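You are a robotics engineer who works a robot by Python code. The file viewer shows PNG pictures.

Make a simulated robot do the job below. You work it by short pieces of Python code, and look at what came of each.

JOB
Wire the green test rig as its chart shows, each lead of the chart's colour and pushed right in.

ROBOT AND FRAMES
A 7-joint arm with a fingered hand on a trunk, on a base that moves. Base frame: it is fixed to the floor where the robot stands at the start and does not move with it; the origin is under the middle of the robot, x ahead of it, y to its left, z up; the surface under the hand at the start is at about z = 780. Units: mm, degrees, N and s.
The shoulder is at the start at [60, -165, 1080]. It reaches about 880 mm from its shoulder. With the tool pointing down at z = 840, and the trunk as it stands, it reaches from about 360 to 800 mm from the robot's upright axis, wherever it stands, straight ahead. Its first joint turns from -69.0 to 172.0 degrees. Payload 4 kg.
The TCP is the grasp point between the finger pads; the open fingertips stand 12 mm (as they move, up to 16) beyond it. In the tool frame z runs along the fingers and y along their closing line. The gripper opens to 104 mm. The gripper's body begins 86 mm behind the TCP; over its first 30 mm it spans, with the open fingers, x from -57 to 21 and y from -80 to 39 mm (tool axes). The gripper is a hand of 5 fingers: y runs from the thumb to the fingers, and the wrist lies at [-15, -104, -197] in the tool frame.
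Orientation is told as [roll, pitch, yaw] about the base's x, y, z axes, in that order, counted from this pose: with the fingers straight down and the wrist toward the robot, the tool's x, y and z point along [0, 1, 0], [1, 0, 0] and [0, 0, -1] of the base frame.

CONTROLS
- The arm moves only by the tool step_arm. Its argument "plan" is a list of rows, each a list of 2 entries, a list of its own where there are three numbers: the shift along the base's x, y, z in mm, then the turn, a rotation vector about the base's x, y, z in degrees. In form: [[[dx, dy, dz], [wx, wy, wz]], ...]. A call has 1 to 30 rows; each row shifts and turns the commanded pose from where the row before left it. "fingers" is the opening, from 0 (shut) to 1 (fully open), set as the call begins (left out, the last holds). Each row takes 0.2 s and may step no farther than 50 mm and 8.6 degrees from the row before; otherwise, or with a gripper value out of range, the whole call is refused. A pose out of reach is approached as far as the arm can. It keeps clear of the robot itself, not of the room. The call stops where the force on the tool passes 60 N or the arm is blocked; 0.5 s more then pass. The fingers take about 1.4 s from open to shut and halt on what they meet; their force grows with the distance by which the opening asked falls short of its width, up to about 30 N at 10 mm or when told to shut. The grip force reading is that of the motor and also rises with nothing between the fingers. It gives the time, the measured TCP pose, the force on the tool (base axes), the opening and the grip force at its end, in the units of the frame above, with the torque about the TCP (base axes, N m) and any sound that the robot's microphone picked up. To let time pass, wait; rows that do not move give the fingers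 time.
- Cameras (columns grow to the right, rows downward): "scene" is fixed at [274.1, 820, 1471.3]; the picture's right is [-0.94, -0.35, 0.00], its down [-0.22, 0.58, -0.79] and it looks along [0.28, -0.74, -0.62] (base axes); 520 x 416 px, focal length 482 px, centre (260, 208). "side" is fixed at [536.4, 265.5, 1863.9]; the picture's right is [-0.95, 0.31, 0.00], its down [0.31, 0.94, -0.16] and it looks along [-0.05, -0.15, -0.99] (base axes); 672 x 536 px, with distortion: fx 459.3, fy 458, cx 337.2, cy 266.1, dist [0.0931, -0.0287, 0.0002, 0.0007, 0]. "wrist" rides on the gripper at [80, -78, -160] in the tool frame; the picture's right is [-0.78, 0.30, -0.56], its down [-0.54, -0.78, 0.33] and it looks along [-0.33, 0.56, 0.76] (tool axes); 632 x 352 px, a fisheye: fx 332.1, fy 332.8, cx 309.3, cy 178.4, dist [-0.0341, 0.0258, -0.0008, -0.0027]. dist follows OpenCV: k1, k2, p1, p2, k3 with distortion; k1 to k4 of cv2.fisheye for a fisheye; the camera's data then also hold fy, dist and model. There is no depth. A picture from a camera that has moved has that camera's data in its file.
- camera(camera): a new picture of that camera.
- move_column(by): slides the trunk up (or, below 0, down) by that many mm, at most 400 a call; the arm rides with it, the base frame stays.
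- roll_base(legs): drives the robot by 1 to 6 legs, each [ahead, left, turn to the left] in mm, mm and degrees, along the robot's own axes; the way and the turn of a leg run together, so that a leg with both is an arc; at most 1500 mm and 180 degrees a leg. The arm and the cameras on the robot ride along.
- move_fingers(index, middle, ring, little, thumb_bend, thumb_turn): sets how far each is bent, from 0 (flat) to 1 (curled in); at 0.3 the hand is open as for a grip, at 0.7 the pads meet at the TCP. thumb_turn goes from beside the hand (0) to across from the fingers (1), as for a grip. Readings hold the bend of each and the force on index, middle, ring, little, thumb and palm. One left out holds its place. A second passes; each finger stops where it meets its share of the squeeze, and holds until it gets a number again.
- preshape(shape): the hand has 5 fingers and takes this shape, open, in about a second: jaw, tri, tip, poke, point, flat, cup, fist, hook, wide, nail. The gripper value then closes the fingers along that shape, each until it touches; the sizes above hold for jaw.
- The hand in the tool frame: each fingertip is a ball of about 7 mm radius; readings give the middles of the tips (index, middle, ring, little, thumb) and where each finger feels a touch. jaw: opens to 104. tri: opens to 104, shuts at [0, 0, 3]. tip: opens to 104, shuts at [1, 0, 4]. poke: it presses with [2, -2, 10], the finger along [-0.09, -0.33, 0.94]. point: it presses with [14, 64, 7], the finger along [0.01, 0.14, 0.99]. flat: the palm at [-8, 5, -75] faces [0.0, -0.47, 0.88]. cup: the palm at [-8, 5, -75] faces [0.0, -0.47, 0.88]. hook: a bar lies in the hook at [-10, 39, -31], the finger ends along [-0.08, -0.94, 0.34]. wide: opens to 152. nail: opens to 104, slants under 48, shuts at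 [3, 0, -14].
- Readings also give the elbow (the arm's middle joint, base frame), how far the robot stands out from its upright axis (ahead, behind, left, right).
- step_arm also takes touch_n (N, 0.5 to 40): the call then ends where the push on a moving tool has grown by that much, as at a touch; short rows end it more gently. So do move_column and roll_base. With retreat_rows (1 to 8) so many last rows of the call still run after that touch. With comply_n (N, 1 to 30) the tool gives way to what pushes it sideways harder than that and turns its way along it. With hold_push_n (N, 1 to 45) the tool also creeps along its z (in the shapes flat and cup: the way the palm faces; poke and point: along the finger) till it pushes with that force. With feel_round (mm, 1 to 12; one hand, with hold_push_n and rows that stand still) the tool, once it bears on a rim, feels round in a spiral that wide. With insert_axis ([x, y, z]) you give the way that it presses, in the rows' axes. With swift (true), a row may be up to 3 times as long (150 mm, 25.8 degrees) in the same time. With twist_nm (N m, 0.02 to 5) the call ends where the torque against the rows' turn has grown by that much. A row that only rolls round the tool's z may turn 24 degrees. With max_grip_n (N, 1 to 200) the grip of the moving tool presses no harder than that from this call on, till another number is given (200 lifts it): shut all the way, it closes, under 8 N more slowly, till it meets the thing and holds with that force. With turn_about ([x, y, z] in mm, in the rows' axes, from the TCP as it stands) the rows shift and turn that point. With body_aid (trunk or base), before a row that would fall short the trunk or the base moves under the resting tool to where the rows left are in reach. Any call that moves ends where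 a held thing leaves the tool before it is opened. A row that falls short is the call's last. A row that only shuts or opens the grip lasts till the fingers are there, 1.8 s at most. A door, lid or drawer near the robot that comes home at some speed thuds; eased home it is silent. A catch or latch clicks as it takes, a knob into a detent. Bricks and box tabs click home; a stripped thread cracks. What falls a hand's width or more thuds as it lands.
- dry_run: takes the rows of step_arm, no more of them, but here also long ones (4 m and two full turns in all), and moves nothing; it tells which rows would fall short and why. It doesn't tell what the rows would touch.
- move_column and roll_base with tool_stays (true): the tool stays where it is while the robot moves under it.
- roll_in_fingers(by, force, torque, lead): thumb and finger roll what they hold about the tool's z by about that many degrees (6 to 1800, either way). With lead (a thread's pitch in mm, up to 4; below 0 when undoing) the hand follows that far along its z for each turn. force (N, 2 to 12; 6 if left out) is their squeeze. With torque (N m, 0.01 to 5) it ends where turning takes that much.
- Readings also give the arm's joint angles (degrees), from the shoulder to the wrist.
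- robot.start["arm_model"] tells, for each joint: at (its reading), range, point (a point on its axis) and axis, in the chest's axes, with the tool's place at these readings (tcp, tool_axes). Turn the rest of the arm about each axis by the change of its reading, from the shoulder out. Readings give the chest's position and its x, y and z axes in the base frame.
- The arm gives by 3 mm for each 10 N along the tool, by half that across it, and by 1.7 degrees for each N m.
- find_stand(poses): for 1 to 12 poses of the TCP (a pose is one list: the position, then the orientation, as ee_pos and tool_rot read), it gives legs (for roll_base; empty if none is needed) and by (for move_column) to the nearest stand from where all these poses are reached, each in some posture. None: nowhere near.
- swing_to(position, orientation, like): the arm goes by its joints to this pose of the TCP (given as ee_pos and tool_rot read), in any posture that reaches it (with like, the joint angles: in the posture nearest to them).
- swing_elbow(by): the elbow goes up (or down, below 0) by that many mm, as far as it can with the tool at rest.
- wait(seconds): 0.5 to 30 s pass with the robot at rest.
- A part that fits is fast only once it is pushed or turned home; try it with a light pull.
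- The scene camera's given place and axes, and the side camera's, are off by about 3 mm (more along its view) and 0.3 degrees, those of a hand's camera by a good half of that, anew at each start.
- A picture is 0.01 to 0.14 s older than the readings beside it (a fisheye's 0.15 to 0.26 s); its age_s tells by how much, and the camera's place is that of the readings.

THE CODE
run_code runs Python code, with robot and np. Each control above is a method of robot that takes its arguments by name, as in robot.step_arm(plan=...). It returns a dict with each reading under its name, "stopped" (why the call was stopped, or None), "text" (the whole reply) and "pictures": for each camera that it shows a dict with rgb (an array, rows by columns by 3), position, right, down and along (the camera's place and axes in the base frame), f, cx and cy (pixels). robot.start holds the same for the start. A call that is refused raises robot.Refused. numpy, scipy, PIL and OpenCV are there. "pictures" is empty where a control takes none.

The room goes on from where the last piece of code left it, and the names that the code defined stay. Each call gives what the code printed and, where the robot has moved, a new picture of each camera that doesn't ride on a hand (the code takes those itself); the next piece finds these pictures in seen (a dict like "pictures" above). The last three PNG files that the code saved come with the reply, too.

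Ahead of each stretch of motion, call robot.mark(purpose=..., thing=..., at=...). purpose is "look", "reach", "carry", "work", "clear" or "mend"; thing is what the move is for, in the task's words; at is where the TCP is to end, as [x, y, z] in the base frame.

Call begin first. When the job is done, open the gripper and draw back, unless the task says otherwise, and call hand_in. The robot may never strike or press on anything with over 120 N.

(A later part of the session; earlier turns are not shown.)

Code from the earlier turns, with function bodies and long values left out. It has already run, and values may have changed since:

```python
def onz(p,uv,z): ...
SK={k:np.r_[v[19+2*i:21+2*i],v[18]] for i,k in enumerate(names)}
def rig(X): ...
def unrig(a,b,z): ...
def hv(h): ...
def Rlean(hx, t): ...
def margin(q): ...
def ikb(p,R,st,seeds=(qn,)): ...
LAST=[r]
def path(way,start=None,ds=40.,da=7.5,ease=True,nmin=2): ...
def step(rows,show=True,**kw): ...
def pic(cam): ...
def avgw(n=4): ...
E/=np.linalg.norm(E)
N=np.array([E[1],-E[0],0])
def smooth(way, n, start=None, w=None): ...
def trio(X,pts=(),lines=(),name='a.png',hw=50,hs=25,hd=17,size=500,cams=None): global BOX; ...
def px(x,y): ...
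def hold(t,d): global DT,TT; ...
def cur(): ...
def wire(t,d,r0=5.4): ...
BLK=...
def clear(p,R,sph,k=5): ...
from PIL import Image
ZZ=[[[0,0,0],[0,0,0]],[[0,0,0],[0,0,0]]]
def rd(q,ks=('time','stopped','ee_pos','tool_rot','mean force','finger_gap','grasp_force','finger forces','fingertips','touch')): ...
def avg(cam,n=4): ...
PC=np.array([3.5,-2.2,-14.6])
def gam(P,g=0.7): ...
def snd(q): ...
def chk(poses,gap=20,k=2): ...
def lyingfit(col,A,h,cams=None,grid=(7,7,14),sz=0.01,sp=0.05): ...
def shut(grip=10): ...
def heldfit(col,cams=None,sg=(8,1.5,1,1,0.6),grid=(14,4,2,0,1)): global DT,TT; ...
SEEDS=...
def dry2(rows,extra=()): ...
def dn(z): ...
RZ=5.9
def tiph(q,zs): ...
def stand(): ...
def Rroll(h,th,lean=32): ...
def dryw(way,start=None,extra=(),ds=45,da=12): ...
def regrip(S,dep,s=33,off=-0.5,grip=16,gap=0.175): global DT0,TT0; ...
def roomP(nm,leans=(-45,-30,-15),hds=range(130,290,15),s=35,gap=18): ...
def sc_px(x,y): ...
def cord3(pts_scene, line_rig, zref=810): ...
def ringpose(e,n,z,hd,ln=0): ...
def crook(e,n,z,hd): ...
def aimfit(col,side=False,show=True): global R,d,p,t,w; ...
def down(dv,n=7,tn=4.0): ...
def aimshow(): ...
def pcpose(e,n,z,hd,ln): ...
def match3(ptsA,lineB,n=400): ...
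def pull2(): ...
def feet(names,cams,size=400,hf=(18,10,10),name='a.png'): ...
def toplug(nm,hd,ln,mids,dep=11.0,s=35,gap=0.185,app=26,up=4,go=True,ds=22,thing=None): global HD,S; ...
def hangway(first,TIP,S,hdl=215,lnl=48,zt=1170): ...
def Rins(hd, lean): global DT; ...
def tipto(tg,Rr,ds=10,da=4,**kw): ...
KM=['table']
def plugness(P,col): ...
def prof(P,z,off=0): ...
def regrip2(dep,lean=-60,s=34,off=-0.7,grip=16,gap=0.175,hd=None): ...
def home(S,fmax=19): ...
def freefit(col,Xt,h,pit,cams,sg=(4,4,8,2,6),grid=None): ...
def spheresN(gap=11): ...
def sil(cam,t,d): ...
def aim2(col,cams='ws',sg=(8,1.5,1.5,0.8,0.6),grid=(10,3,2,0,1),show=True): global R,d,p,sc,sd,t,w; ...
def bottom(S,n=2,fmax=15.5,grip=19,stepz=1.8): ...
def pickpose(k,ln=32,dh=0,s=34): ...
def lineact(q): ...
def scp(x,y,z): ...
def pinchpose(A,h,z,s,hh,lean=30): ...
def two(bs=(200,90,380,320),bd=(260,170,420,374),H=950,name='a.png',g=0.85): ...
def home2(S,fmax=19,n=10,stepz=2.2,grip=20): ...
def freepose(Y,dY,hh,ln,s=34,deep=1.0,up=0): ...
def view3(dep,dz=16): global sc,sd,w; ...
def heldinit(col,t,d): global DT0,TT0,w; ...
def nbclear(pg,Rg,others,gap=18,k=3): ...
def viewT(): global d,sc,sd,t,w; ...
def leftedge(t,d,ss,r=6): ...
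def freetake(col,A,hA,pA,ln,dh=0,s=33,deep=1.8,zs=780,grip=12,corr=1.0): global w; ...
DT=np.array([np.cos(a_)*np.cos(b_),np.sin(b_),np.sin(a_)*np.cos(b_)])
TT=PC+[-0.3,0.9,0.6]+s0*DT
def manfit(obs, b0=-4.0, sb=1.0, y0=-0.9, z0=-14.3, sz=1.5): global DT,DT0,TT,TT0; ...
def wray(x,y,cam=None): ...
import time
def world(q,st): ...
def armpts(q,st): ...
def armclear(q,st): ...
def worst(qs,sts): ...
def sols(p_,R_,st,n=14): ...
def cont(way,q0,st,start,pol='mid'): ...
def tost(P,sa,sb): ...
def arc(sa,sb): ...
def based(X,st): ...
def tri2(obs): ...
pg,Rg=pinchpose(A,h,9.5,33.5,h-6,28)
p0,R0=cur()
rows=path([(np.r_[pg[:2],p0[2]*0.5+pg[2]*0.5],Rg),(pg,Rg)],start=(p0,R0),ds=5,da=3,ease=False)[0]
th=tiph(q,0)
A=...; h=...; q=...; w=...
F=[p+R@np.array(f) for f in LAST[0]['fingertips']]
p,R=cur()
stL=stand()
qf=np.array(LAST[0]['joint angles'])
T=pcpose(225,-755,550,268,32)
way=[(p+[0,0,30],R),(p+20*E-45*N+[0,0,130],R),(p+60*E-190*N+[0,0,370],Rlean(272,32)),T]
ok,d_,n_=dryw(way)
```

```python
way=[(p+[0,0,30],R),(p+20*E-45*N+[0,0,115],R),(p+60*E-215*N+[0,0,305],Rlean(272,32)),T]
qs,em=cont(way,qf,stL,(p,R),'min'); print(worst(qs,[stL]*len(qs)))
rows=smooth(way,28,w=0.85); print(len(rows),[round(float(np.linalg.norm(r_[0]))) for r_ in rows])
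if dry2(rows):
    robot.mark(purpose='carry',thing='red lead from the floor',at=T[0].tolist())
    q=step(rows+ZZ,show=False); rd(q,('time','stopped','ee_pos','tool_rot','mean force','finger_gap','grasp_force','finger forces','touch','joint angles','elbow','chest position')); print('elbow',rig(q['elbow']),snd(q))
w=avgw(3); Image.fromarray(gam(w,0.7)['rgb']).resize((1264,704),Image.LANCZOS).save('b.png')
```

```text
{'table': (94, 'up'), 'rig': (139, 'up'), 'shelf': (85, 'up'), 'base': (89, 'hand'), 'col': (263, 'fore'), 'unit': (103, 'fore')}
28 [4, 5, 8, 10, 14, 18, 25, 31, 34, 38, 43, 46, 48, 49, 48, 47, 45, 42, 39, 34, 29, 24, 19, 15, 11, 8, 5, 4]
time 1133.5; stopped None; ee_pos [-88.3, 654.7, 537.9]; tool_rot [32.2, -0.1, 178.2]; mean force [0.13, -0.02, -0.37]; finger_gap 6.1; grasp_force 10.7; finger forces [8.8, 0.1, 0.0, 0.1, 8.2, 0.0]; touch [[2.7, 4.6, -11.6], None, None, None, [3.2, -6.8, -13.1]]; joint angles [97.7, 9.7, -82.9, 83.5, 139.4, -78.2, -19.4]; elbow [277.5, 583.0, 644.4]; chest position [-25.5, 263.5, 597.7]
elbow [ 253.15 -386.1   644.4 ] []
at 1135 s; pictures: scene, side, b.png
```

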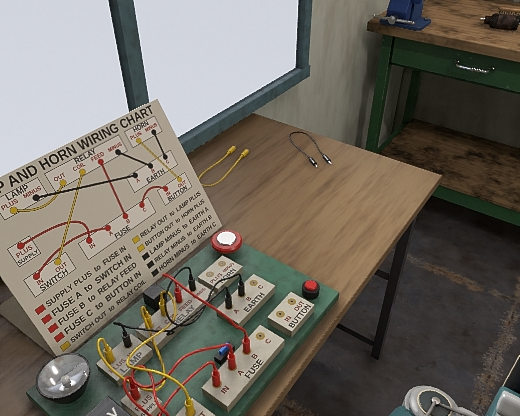

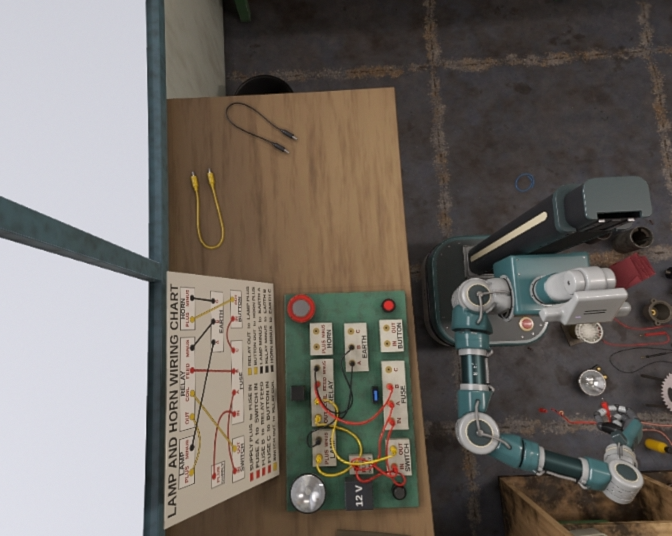

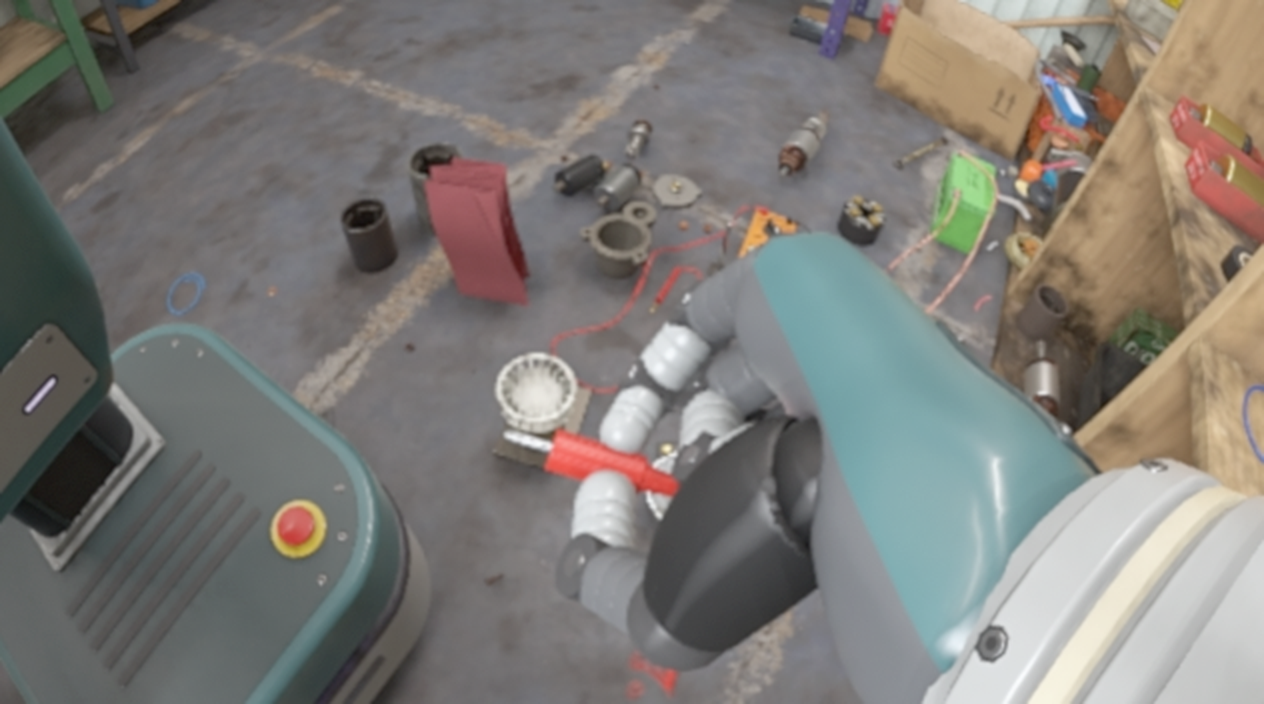

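```python
p,R=cur(); robot.mark(purpose='carry',thing='red lead from the floor',at=(p+[0,0,624]).tolist())
q=robot.move_column(by=400); LAST[0]=q; rd(q,('time','stopped','ee_pos','chest position','finger forces'))
if not q['stopped']:
    q=robot.move_column(by=224); LAST[0]=q; rd(q,('time','stopped','ee_pos','chest position','elbow','finger_gap','finger forces','touch','joint angles'))
w=avgw(3); Image.fromarray(gam(w,0.7)['rgb']).resize((1264,704),Image.LANCZOS).save('b.png')
```

```text
time 1140.0; stopped None; ee_pos [-88.0, 653.9, 937.4]; chest position [-24.2, 264.9, 999.2]; finger forces [8.8, 0.1, 0.0, 0.0, 8.1, 0.0]
time 1143.3; stopped None; ee_pos [-87.5, 653.9, 1161.5]; chest position [-24.0, 265.1, 1222.7]; elbow [278.6, 584.0, 1271.9]; finger_gap 5.2; finger forces [8.2, 0.1, 0.1, 0.1, 7.8, 0.0]; touch [[3.9, 3.4, -11.2], None, None, None, [4.3, -6.3, -11.9]]; joint angles [98.0, 9.7, -83.4, 84.0, 139.3, -77.8, -19.2]
at 1144 s; pictures: scene, side, b.png
```

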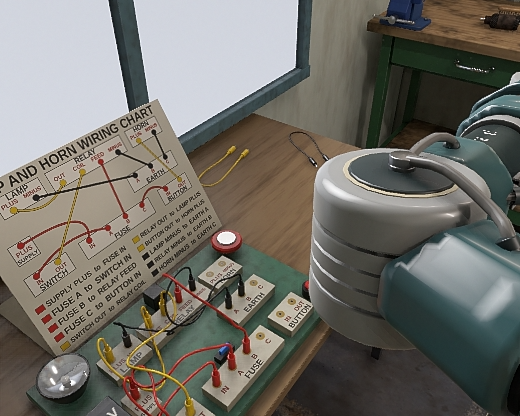

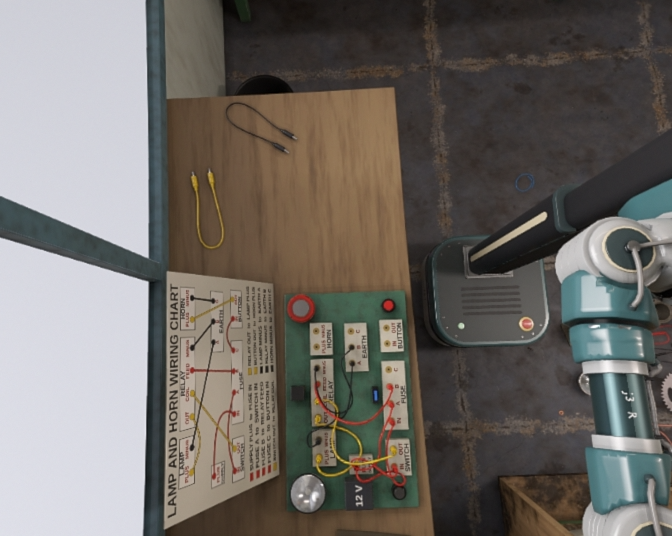

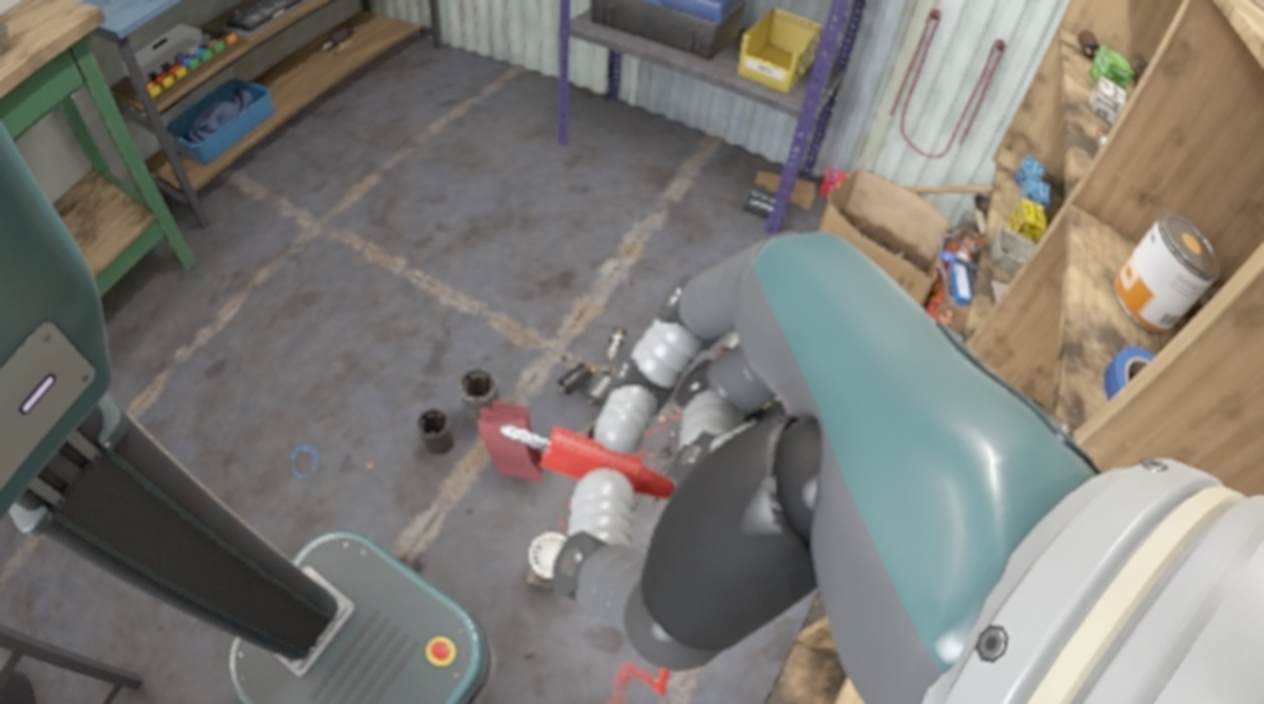

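```python
def inspo(nm,hd,ln=-65): 
    Rr=Rlean(hd,ln); return (SK[nm]+[0,0,25]-Rr@PC,Rr)
K3a=unrig(-474,36,785.9); Y3a=unrig(-398,291,785.9)
POS={'land':pcpose(-165,-50,1136,215,42),'BIN':inspo('BUTTON_IN',210),'FC':inspo('FUSE_C',250),'BO':inspo('BUTTON_OUT',235),'HP':inspo('HORN_PLUS',230),'HM':inspo('HORN_MINUS',260),'EC':inspo('EARTH_C',240),
     'pk2':pcpose(-125,-80,790,235,24),'K3':pinchpose(K3a,132,788.5,34,122,28),'Y3':pinchpose(Y3a,263,788.5,34,250,26)}
SE2=SEEDS+[np.array([60,40,-90,70,120,-75,-60.]),np.array([90,20,-110,60,140,-80,-30.])]
t0=time.time()
for (e_,n_,hd) in ((-245,-439,28),(-245,-350,28),(-300,-380,16),(-200,-340,28),(-150,-340,16),(-150,-330,0),(-100,-330,0),(-250,-330,0),(-330,-400,28)):
    B=unrig(e_,n_,0); st=[B[0],B[1],hd,1222]
    print((e_,n_,hd),' '.join('%s %.0f'%(k,ikb(P_[0],P_[1],st,SE2)[1]) for k,P_ in POS.items()))
print(time.time()-t0)
```

```text
(-245, -439, 28) land 10 BIN 19 FC 39 BO 23 HP 44 HM 56 EC 35 pk2 37 K3 17 Y3 -7
(-245, -350, 28) land 20 BIN 17 FC 31 BO 16 HP 31 HM 45 EC 24 pk2 41 K3 13 Y3 15
(-300, -380, 16) land 15 BIN 28 FC 46 BO 28 HP 48 HM 58 EC 39 pk2 34 K3 50 Y3 -5
(-200, -340, 28) land 18 BIN 13 FC 25 BO 12 HP 27 HM 39 EC 20 pk2 34 K3 13 Y3 19
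(-150, -340, 16) land 17 BIN 12 FC 24 BO 12 HP 28 HM 41 EC 21 pk2 35 K3 47 Y3 13
(-150, -330, 0) land 15 BIN 14 FC 30 BO 16 HP 33 HM 48 EC 26 pk2 35 K3 59 Y3 -2
(-100, -330, 0) land 13 BIN 11 FC 24 BO 13 HP 30 HM 45 EC 23 pk2 35 K3 55 Y3 -2
(-250, -330, 0) land 17 BIN 26 FC 36 BO 25 HP 44 HM 48 EC 35 pk2 32 K3 14 Y3 -3
(-330, -400, 28) land 16 BIN 28 FC 48 BO 28 HP 48 HM 64 EC 39 pk2 36 K3 11 Y3 -5
30.15696668624878
at 1144 s; pictures: none, as the robot has not moved
```

```python
t0=time.time()
for (e_,n_,hd,zc) in ((-245,-360,28,1222),(-225,-360,24,1222),(-260,-360,24,1222),(-245,-360,24,1170),(-245,-375,24,1170)):
    B=unrig(e_,n_,0); st=[B[0],B[1],hd,zc]; out={k:ikb(P_[0],P_[1],st,SE2) for k,P_ in POS.items()}
    print((e_,n_,hd,zc),' '.join('%s %.0f'%(k,v[1]) for k,v in out.items()))
    for k in ('Y3','K3','BIN','BO'): print('     ',k,out[k][0].round(),'elbow',rig(world(out[k][0],st)[2][3]).round(),'wrist',rig(world(out[k][0],st)[2][5]).round())
print(time.time()-t0)
```

```text
(-245, -360, 28, 1222) land 19 BIN 17 FC 32 BO 17 HP 33 HM 46 EC 25 pk2 42 K3 13 Y3 5
      Y3 [  58.   39.  -84.    7.   89. -107. -158.] elbow [-298.  104. 1079.] wrist [-275.  394.  945.]
      K3 [-53.  30.  52.  88. -75.  74. 125.] elbow [-608. -232. 1039.] wrist [-637.   73.  941.]
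      BIN [ 30.  40. -97. 127. -43. -52.   7.] elbow [-372.   36.  985.] wrist [-152. -193.  938.]
      BO [ 25.  54. -84. 127. -29. -13. -12.] elbow [-448.   47. 1029.] wrist [-184. -112.  938.]
(-225, -360, 24, 1222) land 19 BIN 16 FC 31 BO 16 HP 33 HM 46 EC 25 pk2 42 K3 14 Y3 -1
      Y3 [  60.   36.  -84.    6.   85. -107. -160.] elbow [-289.   99. 1080.] wrist [-275.  391.  948.]
      K3 [-52.  36.  48.  85. -73.  73. 124.] elbow [-605. -228. 1047.] wrist [-637.   73.  941.]
      BIN [ 29.  40. -97. 128. -44. -49.   4.] elbow [-386.   22.  983.] wrist [-152. -193.  938.]
      BO [ 27.  55. -87. 128. -27. -11. -15.] elbow [-453.   36. 1032.] wrist [-184. -112.  938.]
(-260, -360, 24, 1222) land 20 BIN 20 FC 36 BO 19 HP 36 HM 50 EC 28 pk2 41 K3 13 Y3 -1
      Y3 [  61.   31.  -86.    2.   87. -108. -159.] elbow [-297.   95. 1080.] wrist [-275.  388.  951.]
      K3 [-53.  36.  45.  91. -73.  68. 128.] elbow [-642. -229. 1051.] wrist [-637.   73.  941.]
      BIN [ 33.  35. -97. 124. -39. -50.   4.] elbow [-384.   25.  978.] wrist [-152. -193.  938.]
      BO [ 33.  49. -90. 125. -21. -14. -16.] elbow [-450.   46. 1022.] wrist [-184. -112.  938.]
(-245, -360, 24, 1170) land 15 BIN 10 FC 26 BO 9 HP 27 HM 41 EC 19 pk2 38 K3 21 Y3 8
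      Y3 [  71.   46. -107.   30.  -72.  107.   34.] elbow [-361.  118. 1083.] wrist [-275.  395.  945.]
      K3 [  66.  115. -126.   96.   -3.   43.   88.] elbow [-653. -100. 1211.] wrist [-637.   73.  941.]
      BIN [ 38.  37. -99. 134. -33. -57.  -0.] elbow [-368.   44.  946.] wrist [-152. -193.  938.]
      BO [  51.   53. -106.  135.  -30.  -21.    1.] elbow [-421.   86. 1026.] wrist [-184. -112.  938.]
(-245, -375, 24, 1170) land 14 BIN 10 FC 27 BO 10 HP 29 HM 44 EC 21 pk2 38 K3 27 Y3 4
      Y3 [  67.   37.  -97.    8.   96. -111. -158.] elbow [-307.   95. 1055.] wrist [-275.  394.  945.]
      K3 [  55.  111. -120.   93.    7.   44.   82.] elbow [-639.  -84. 1221.] wrist [-637.   73.  941.]
      BIN [ 39.  40. -98. 134. -32. -54.   1.] elbow [-376.   35.  955.] wrist [-152. -193.  938.]
      BO [  53.   54. -106.  134.  -32.  -19.    4.] elbow [-426.   74. 1036.] wrist [-184. -112.  938.]
16.065500736236572
at 1144 s; pictures: none, as the robot has not moved
```

```python
sc=avg('scene',6); sd=avg('side',4)
im=Image.fromarray(gam(sc,0.7)['rgb']).crop((150,40,350,220)).resize((1000,900),Image.LANCZOS); im.save('a.png')
im=Image.fromarray(gam(sd,0.7)['rgb']).crop((120,60,320,300)).resize((800,960),Image.LANCZOS); im.save('b.png')
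for uv in ((257,114),(230,123),(205,134)): print(rig(onz(sc,np.array([uv],float),780)[0]).round())
print(rig(onz(sd,np.array([[223,85],[223,30]],float),0)).round())
```

```text
[-587.  362.  780.]
[-493.  392.  780.]
[-400.  407.  780.]
[[-1087.   408.    -0.]
 [-1341.   406.    -0.]]
at 1146 s; pictures: a.png, b.png
```

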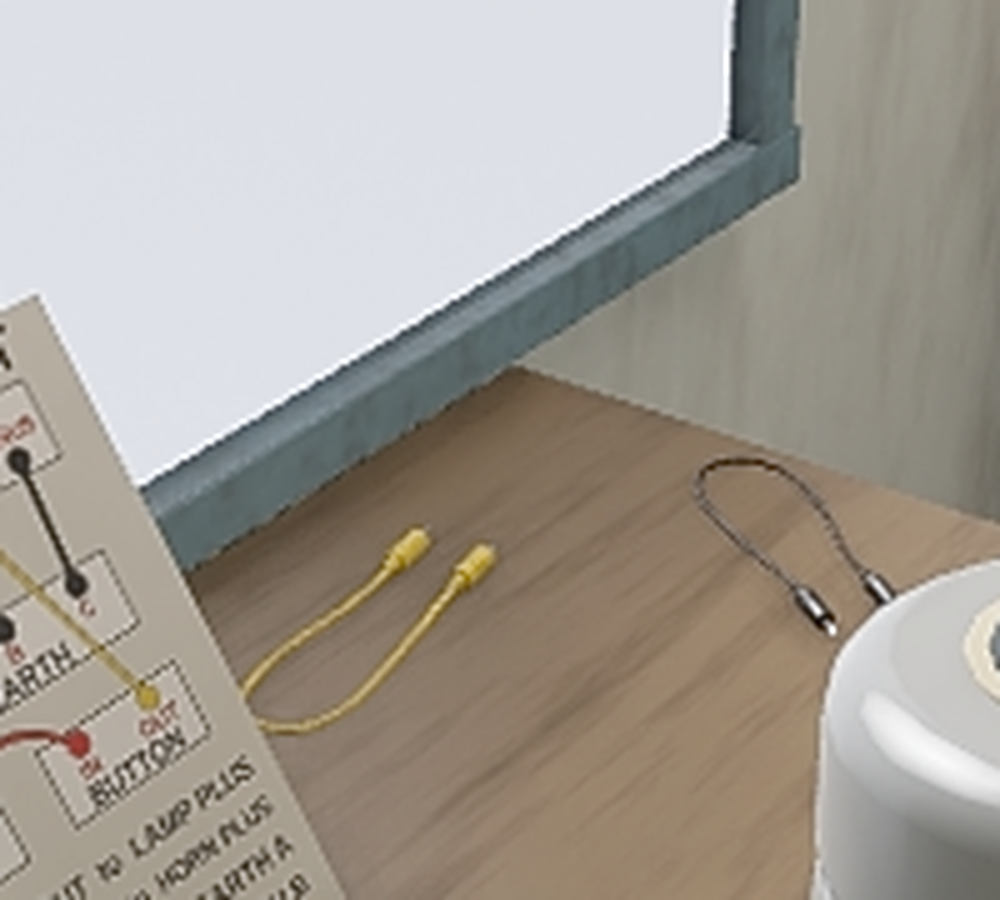

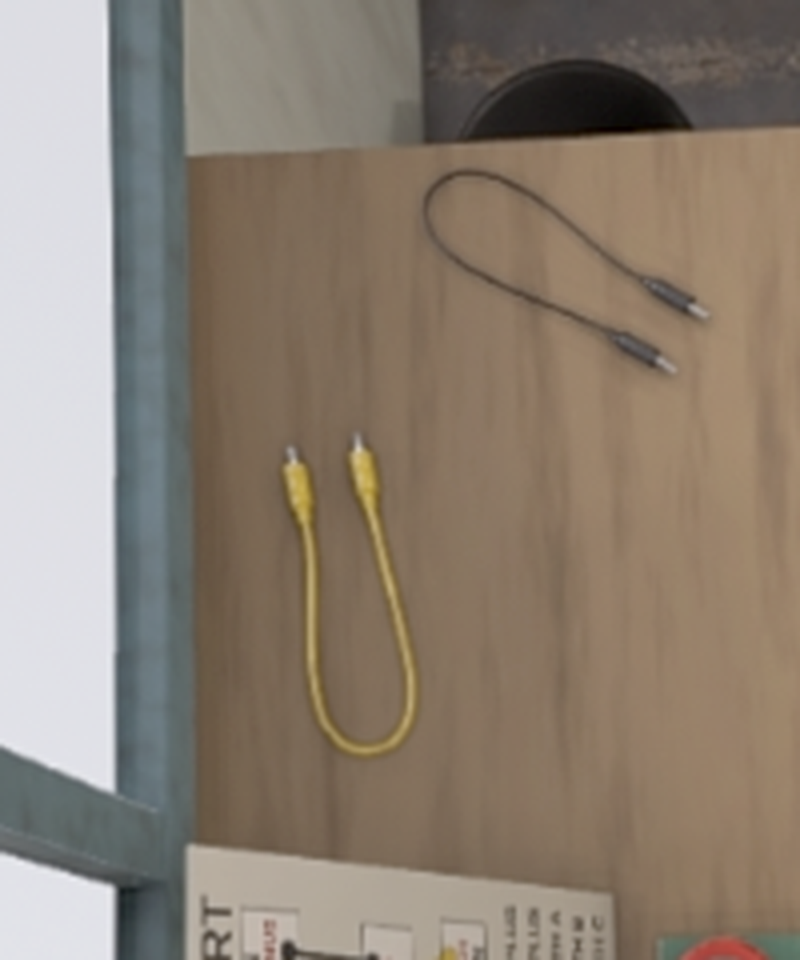

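```python
legft=onz(pic('scene'),np.array([[376,358.]]),0)[0]; print('table leg',rig(legft).round())
POS['Y3']=pinchpose(unrig(-400,140,785.9),235,788.5,34,229,26); POS['slide']=pcpose(-372,275,789,170,0)
sA=stand()
for (e_,n_,hd,zc) in ((-300,-380,16,1222),(-280,-385,20,1222),(-260,-385,20,1222)):
    B=unrig(e_,n_,0); st=[B[0],B[1],hd,zc]; out={k:ikb(P_[0],P_[1],st,SE2) for k,P_ in POS.items()}
    print((e_,n_,hd,zc),' '.join('%s %.0f'%(k,v[1]) for k,v in out.items()),'leg %.0f'%based(legft,st))
    for k in ('Y3','K3','BIN','land'): print('     ',k,out[k][0].round(),'elbow',rig(world(out[k][0],st)[2][3]).round(),'wrist',rig(world(out[k][0],st)[2][5]).round())
    leg,sts=arc(sA,st); qn_=np.array(LAST[0]['joint angles'])
    print('   ',np.round(leg),[rig(world(qn_,s_)[0]).round()[:2].tolist() for s_ in sts[::2]],'elbow',rig(world(qn_,st)[2][3]).round(),'wrist',rig(world(qn_,st)[2][5]).round())
```

```text
table leg [-573. -170.    0.]
(-300, -380, 16, 1222) land 15 BIN 28 FC 46 BO 28 HP 48 HM 58 EC 39 pk2 34 K3 50 Y3 24 slide 50 leg 103
      Y3 [  72.   46. -113.   55.  -55.   91.   67.] elbow [-477.   79. 1136.] wrist [-323.  285.  945.]
      K3 [-13.  95. -54.  94.  19.  34.  75.] elbow [-688.  -49. 1233.] wrist [-637.   73.  941.]
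      BIN [ 39.  25. -97. 116. -29. -44.  -0.] elbow [-411.   -8.  976.] wrist [-152. -193.  938.]
      land [  82.   40.  -73.   99.  141. -100.  -25.] elbow [-436.   95. 1192.] wrist [-123.  115. 1259.]
    [ -42. -269.  -58.] [[212.0, -758.0], [225.0, -631.0], [213.0, -504.0], [176.0, -381.0], [115.0, -269.0], [32.0, -172.0]] elbow [-261.   60. 1272.] wrist [  46.  -17. 1323.]
(-280, -385, 20, 1222) land 16 BIN 24 FC 43 BO 24 HP 44 HM 59 EC 35 pk2 36 K3 51 Y3 25 slide 49 leg 124
      Y3 [  70.   53. -112.   58.  -56.   90.   65.] elbow [-469.   77. 1140.] wrist [-323.  285.  945.]
      K3 [ 18.  96. -89.  90.  23.  39.  71.] elbow [-656.  -44. 1239.] wrist [-637.   73.  941.]
      BIN [ 37.  32. -96. 120. -33. -45.   2.] elbow [-405.   -1.  983.] wrist [-152. -193.  938.]
      land [ 82.  49. -74. 104. 142. -99. -26.] elbow [-437.   93. 1197.] wrist [-123.  115. 1259.]
    [ -35. -252.  -54.] [[212.0, -758.0], [226.0, -639.0], [218.0, -520.0], [188.0, -405.0], [137.0, -297.0], [66.0, -200.0]] elbow [-211.   51. 1272.] wrist [  90.  -47. 1323.]
(-260, -385, 20, 1222) land 16 BIN 22 FC 40 BO 22 HP 41 HM 57 EC 33 pk2 37 K3 51 Y3 25 slide 47 leg 140
      Y3 [  70.   55. -113.   58.  -56.   90.   63.] elbow [-460.   74. 1143.] wrist [-323.  285.  945.]
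      K3 [ 21.  96. -93.  87.  23.  42.  70.] elbow [-637.  -46. 1239.] wrist [-637.   73.  941.]
      BIN [ 35.  35. -96. 122. -35. -44.   3.] elbow [-405.   -1.  985.] wrist [-152. -193.  938.]
      land [ 83.  53. -75. 106. 143. -99. -28.] elbow [-437.   89. 1202.] wrist [-123.  115. 1259.]
    [ -16. -243.  -54.] [[212.0, -758.0], [230.0, -641.0], [226.0, -522.0], [200.0, -407.0], [153.0, -298.0], [86.0, -200.0]] elbow [-191.   51. 1272.] wrist [ 110.  -47. 1323.]
at 1146 s; pictures: none, as the robot has not moved
```

```python
B=unrig(-300,-380,0); stW=[B[0],B[1],16,1222]; sA=stand(); stW[3]=sA[3]
leg,sts=arc(sA,stW)
TIP=unrig(-170,-75,780); Rl=Rlean(212,42); Lp=(TIP*[1,1,0]+44*hv(212)+[0,0,1215],Rl)
L0=tost(Lp,stW,sA); p,R=cur(); qn_=np.array(LAST[0]['joint angles'])
qs,em=cont([L0],qn_,sA,(p,R),'min'); print(em,qs[-1].round(),min(margin(x) for x in qs),rig(L0[0]).round(),'wrist',rig(world(qs[-1],sA)[2][5]).round(),worst(qs,[sA]*len(qs)))
for s_ in sts: P_=tost(Lp,stW,s_); print(rig(P_[0]-44*P_[1][:,0]*[1,1,0]/0.74).round(),'elbow',rig(world(qs[-1],s_)[2][3]).round(),'leg %.0f'%based(legft,s_))
ok,d_,n_=dryw([L0]); print(ok,d_['text'][:300]); print({k:v for k,v in BLK.items()})
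```

```text
2.82152609120069e-13 [ 98.  46. -77. 109. 155. -93. -17.] 9.34002384892716 [ 144. -523. 1215.] wrist [ 311. -463. 1352.] {'table': (404, 'up'), 'rig': (290, 'up'), 'shelf': (764, 'up'), 'base': (858, 'up'), 'col': (185, 'tip'), 'unit': (160, 'fore')}
[ 187. -535. 1215.] elbow [ 165. -191. 1261.] leg 302
[ 174. -475. 1215.] elbow [ 118. -136. 1261.] leg 280
[ 156. -417. 1215.] elbow [  66.  -86. 1261.] leg 259
[ 132. -362. 1215.] elbow [   8.  -41. 1261.] leg 239
[ 102. -309. 1215.] elbow [ -53.   -2. 1261.] leg 220
[  68. -259. 1215.] elbow [-118.   31. 1261.] leg 204
[  28. -213. 1215.] elbow [-186.   57. 1261.] leg 189
[ -16. -171. 1215.] elbow [-256.   76. 1261.] leg 174
[ -64. -134. 1215.] elbow [-327.   87. 1261.] leg 155
[-115. -102. 1215.] elbow [-400.   92. 1261.] leg 131
[-170.  -75. 1215.] elbow [-472.   89. 1261.] leg 103
True every row is in reach
fingertips at the last pose, as now bent (base frame): [[107.0, 522.0, 1228.0], [117.0, 561.0, 1253.0], [119.0, 579.0, 1247.0], [120.0, 592.0, 1243.0], [127.0, 524.0, 1229.0]]
{'board': ((-87, -207.5, 780), (372, 72, 802)), 'HORN': ((-17, -35.5, 802), (52, 14.2, 819.4)), 'RELAY': ((62, -35.5, 802), (203, 14.2, 819.4)), 'LAMP': ((212, -35.5, 802), (283, 14.2, 819.4)), 'EARTH': ((-15, -113.7, 802), (90, -64, 819.4)), 'SUPPLY': ((263, -113.7, 802), (303, -64, 819.4)), 'BUTTON': ((-20, -193.8, 802), (50, -144, 819.4)), 'FUSE': ((71, -193.8, 802), (215, -144, 819.4)), 'SWITCH': ((235, -193.8, 802), (306, -144, 819.4)), '12V': ((305, -112, 802), (368, -50, 835)), 'relaycube': ((117, 27, 802), (147, 57, 832)), 'fuse': ((123, -134, 802), (161, -118, 822)), 'knob': ((321, -181, 802), (351, -151, 827)), 'button': ((-63, -177, 802), (-41, -155, 825)), 'horn': ((-82, 2, 802), (-22, 62, 833)), 'lamp': ((290, -13, 802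), (365, 62, 845))}
at 1146 s; pictures: scene, side
```

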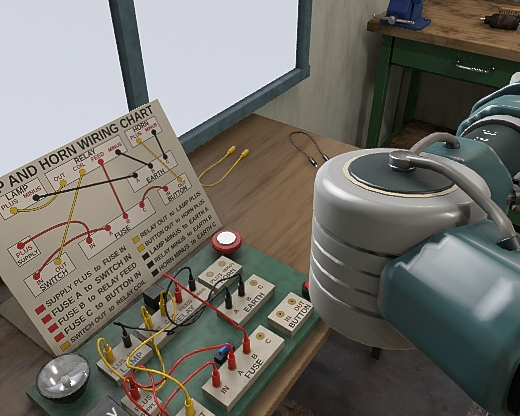

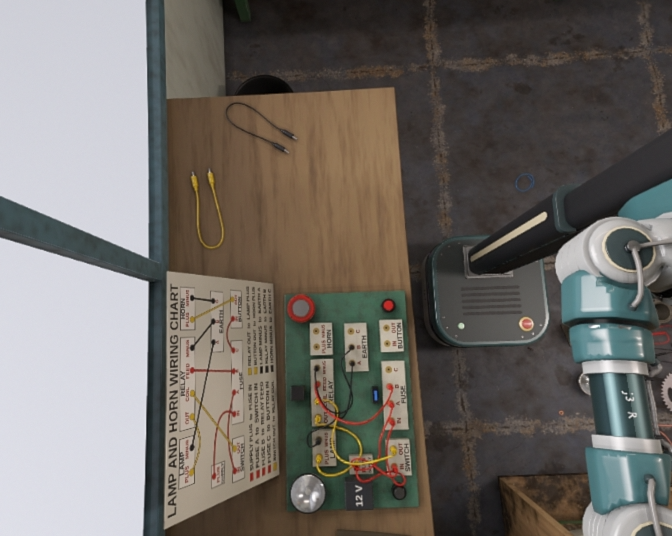

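```python
Rl=Rlean(212,38); Lp=(TIP*[1,1,0]+44*hv(212)+[0,0,1215],Rl); L0=tost(Lp,stW,sA)
rows=smooth([L0],11,w=0.9)
robot.mark(purpose='carry',thing='red lead to BUTTON IN',at=Lp[0].tolist())
q=step(rows,show=False); rd(q,('time','stopped','ee_pos','finger_gap','finger forces','touch','joint angles'))
if not q['stopped'] and q['finger_gap']>3.3:
    q=robot.roll_base(legs=[leg]); LAST[0]=q; rd(q,('time','stopped','ee_pos','robot x, y, heading','chest position','elbow','finger_gap','finger forces','touch')); print(rig([*q['robot x, y, heading'][:2],0]),rig(q['ee_pos']))
w=avgw(2); Image.fromarray(gam(w,0.7)['rgb']).resize((1264,704),Image.LANCZOS).save('b.png')
```

```text
time 1148.9; stopped None; ee_pos [115.4, 518.5, 1214.8]; finger_gap 5.2; finger forces [8.2, 0.0, 0.0, 0.1, 7.9, 0.1]; touch [[4.2, 4.3, -11.0], None, None, None, [4.4, -6.5, -12.0]]; joint angles [98.4, 46.8, -75.5, 111.5, 152.6, -91.2, -16.9]
time 1152.2; stopped None; ee_pos [412.9, 60.9, 1213.9]; robot x, y, heading [120.5, 53.2, 13.8]; chest position [125.0, 53.0, 1222.8]; elbow [513.3, -261.3, 1264.8]; finger_gap 5.2; finger forces [8.1, 0.0, 0.0, 0.0, 7.9, 0.0]; touch [[4.3, 3.8, -10.9], None, None, None, [5.2, -6.8, -11.7]]
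[-299.42 -388.13    0.  ] [-209.98 -109.64 1213.9 ]
at 1153 s; pictures: scene, side, b.png
```

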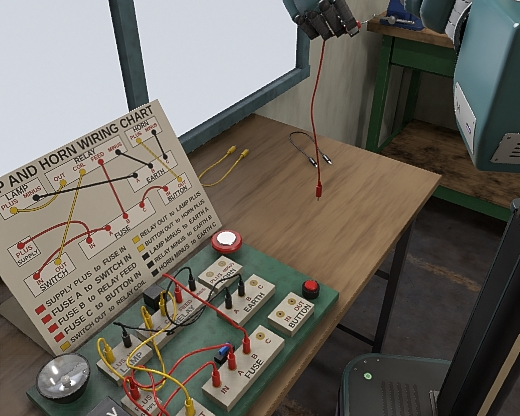

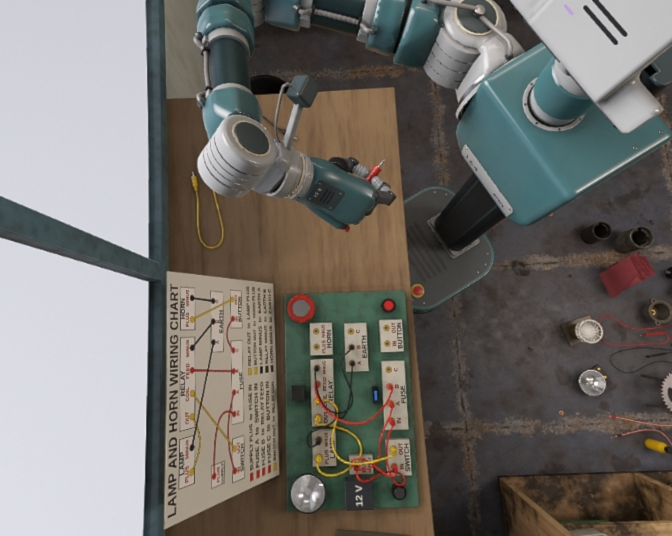

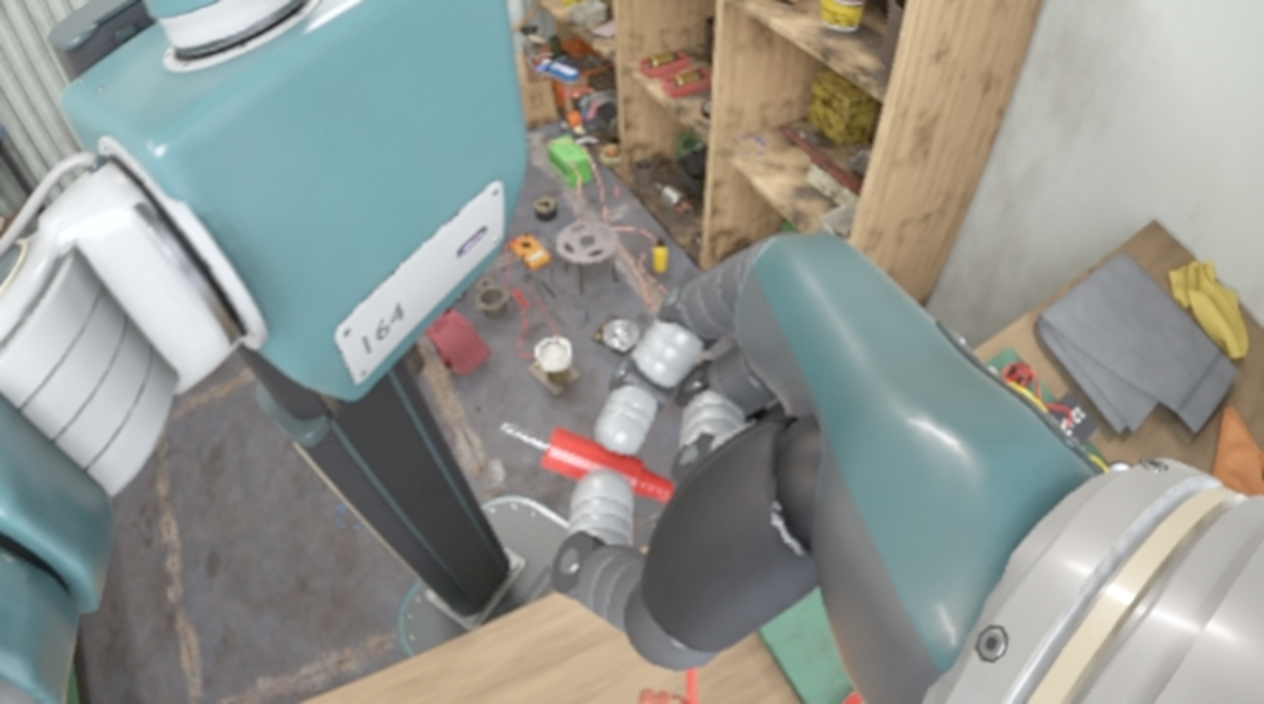

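```python
w=avgw(4); sc=pic('scene'); sd=pic('side'); p,R=cur()
KM[0]='bright'
t,d=heldfit('R',cams=[w,sd,sc],sg=(8,3,1.5,1.0,0.8),grid=(14,4,2,0,1)); print('s %.1f'%((TT-PC)@DT))
trio(t-24*d,lines=wire(t,d,6),hw=70,hs=34,hd=34,size=560,cams=(gam(w,0.9),sc,sd))
X=tri2([(sc,(319,202)),(sd,(346,229))]); print(rig(X),rig(p))
trio(X+[0,0,20],pts=[X],hw=70,hs=34,hd=34,size=500,cams=(sc,sc,sd),name='b.png')
```

```text
edges [21, 14, 4] rms 0.57 x [-9.59  1.89  1.45  0.7  -1.27] sd [2.2  1.08 0.16 0.59 0.28] bias [ 0.06  0.15 -0.06]
held: TT [34.45 -4.87 -3.2 ] a 18.3 b -1.5
s 33.0
[-222.12  -75.6   864.78] [-210.88 -109.15 1214.14]
at 1155 s; pictures: a.png, b.png
```

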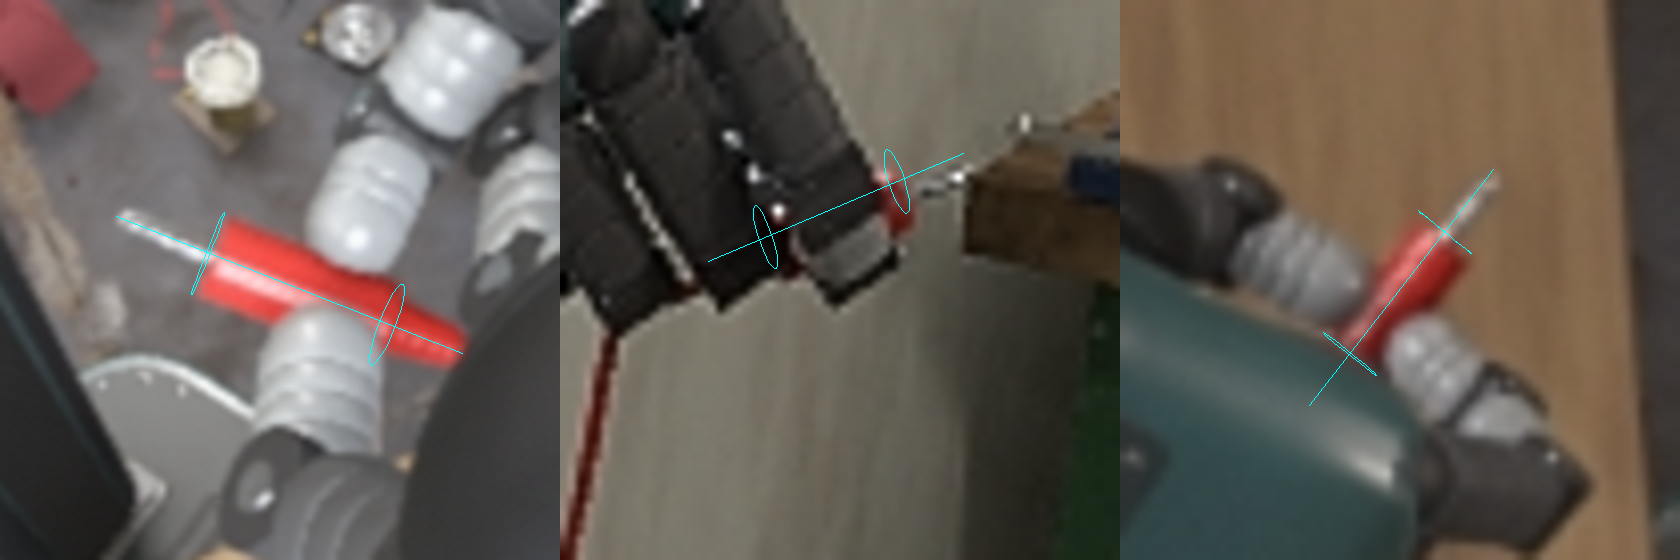

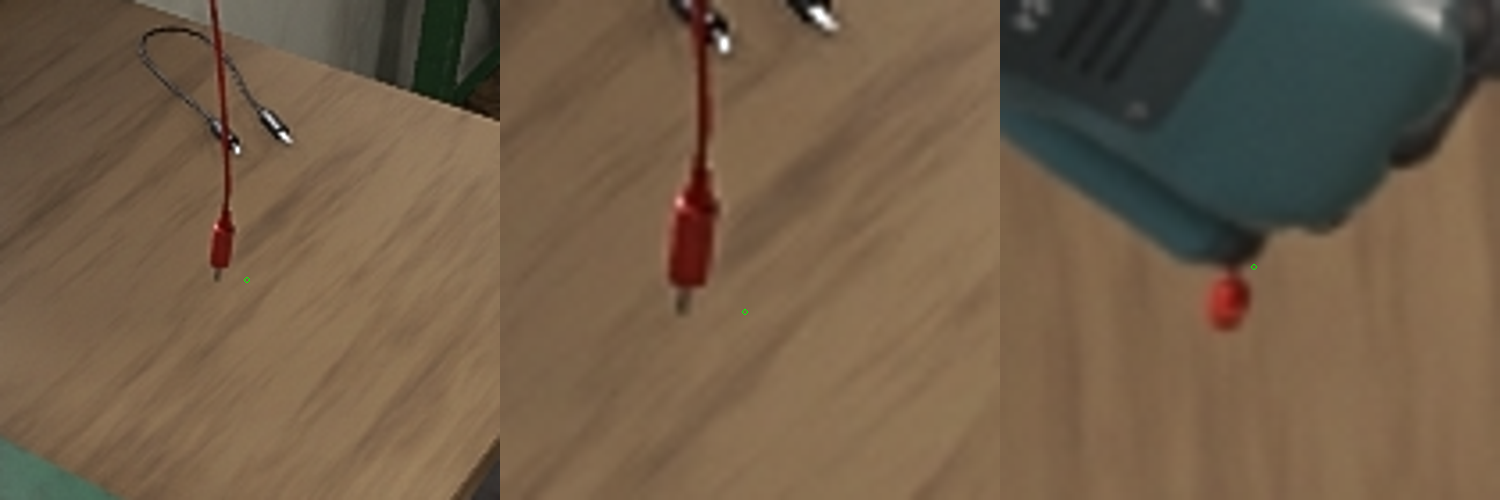

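```python
def redlow(cam,box):
    I=cam['rgb'].astype(float)[box[1]:box[3],box[0]:box[2]]; m=(I[...,0]>1.9*I[...,1])&(I[...,0]>60); ys,xs=np.nonzero(m)
    if len(ys)==0: return None
    k=ys>=ys.max()-4; return (box[0]+xs[k].mean(),box[1]+ys[k].mean())
out=[]
for i in range(12):
    c_=pic('scene'); uv=redlow(c_,(270,150,370,225)); 
    if uv: out.append(rig(onz(c_,np.array([uv]),883)[0]))
print(np.round(out)[:,:2].tolist(),np.mean(out,0))
```

```text
[[-209.0, -64.0], [-209.0, -64.0], [-209.0, -64.0], [-209.0, -64.0], [-209.0, -64.0], [-209.0, -64.0], [-209.0, -64.0], [-209.0, -64.0], [-209.0, -64.0], [-209.0, -64.0], [-209.0, -64.0], [-209.0, -64.0]] [-209.39  -63.83  883.  ]
at 1155 s; pictures: none, as the robot has not moved
```

```python
p,R=cur(); tg=unrig(-192,-108,1119)
rows=smooth([(tg,R)],7)
robot.mark(purpose='carry',thing='red lead to BUTTON IN',at=tg.tolist())
q=step(rows+ZZ,show=False); rd(q,('time','stopped','ee_pos','finger_gap','finger forces','touch','joint angles'))
sc=avg('scene',2); sd=avg('side',2); X=unrig(-175,-75,800)
trio(X,pts=[unrig(-170,-75,780)],hw=70,hs=60,hd=60,size=600,cams=(sc,sc,sd),name='b.png')
```

```text
time 1156.5; stopped None; ee_pos [421.6, 77.3, 1116.5]; finger_gap 5.2; finger forces [8.3, 0.0, 0.1, 0.1, 7.9, 0.1]; touch [[5.1, 4.2, -10.8], None, None, None, [4.4, -6.8, -12.1]]; joint angles [88.4, 45.7, -80.7, 113.4, 141.7, -85.2, -23.5]
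at 1157 s; pictures: scene, side, b.png
```

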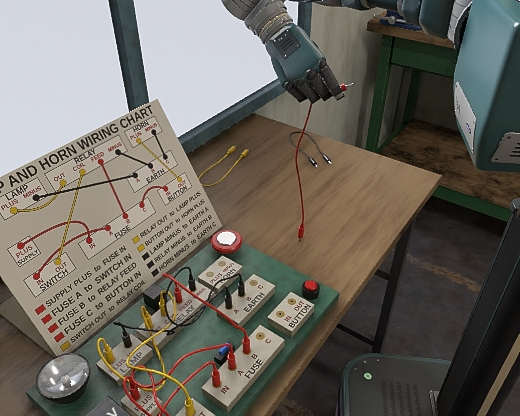

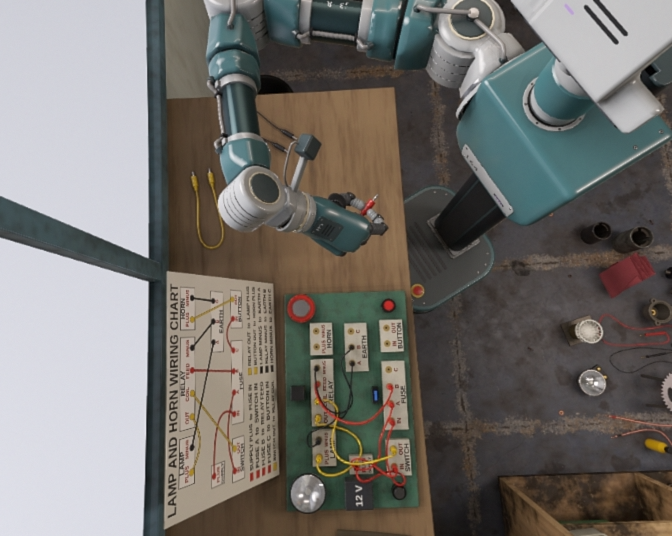

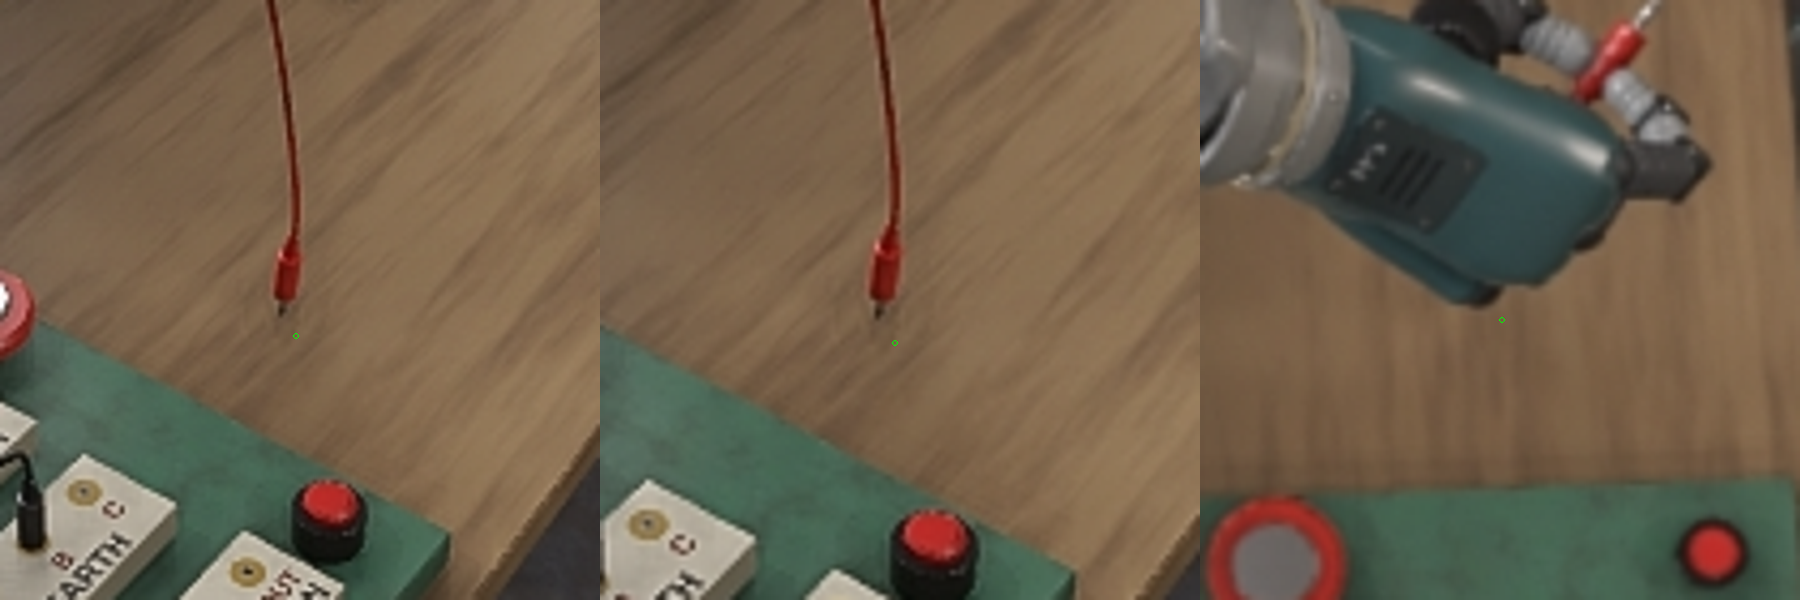

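```python
print(rig(onz(sc,np.array([px(880,318)[1]]),780)[0]))
S=SK['BUTTON_IN']; HD=210; Ri=Rins(HD,-62); TT0,DT0=TT.copy(),DT.copy()
ph=S+[0,0,12]-Ri@TT
way=[pcpose(-110,-135,1113,212,22),pcpose(-20,-160,1058,211,-4),pcpose(33,-170,980,210,-34),(ph+[0,0,35]+4*hv(HD),Rins(HD,-58)),(ph,Ri)]
rows=smooth(way,22,w=0.8); poses=path(way)[1]; chk(poses[1:],7); print(len(rows),clear(S-[0,0,7]-Rins(HD,-68)@TT,Rins(HD,-68),spheresN(7),3))
qs,em=cont(way,LAST[0]['joint angles'],stand(),cur(),'min'); print(qs[::3].round(),worst(qs,[stand()]*len(qs)))
print(dry2(rows,dn(25)))
```

```text
[-179.06  -61.5   780.  ]
least clearance [((37.3, 'ttip', 'BUTTON'), 13), ((54.5, 'ttip', 'BUTTON'), 12), ((77.7, 'tIP', 'EARTH_B'), 11)]
23 [(18.5, 'ttip', 'BUTTON'), (19.2, 'tIP', 'BUTTON'), (19.5, 'itip', 'BUTTON')]
[[  88.   46.  -81.  112.  142.  -86.  -25.]
 [  90.   36.  -81.  113.  131.  -76.  -24.]
 [  91.   29.  -84.  115.  117.  -65.  -22.]
 [  92.   25.  -89.  119.   97.  -54.  -16.]
 [  90.   20.  -96.  122.   69.  -47.   -3.]
 [  82.   18. -100.  126.   36.  -50.    7.]
 [  68.   20. -105.  126.    5.  -53.   10.]
 [  54.   22. -108.  117.  -25.  -48.   13.]] {'table': (48, 'cam'), 'rig': (-43, 'hand'), 'shelf': (418, 'tip'), 'base': (528, 'cam'), 'col': (102, 'cam'), 'unit': (624, 'hand')}
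True
at 1157 s; pictures: scene, side
```

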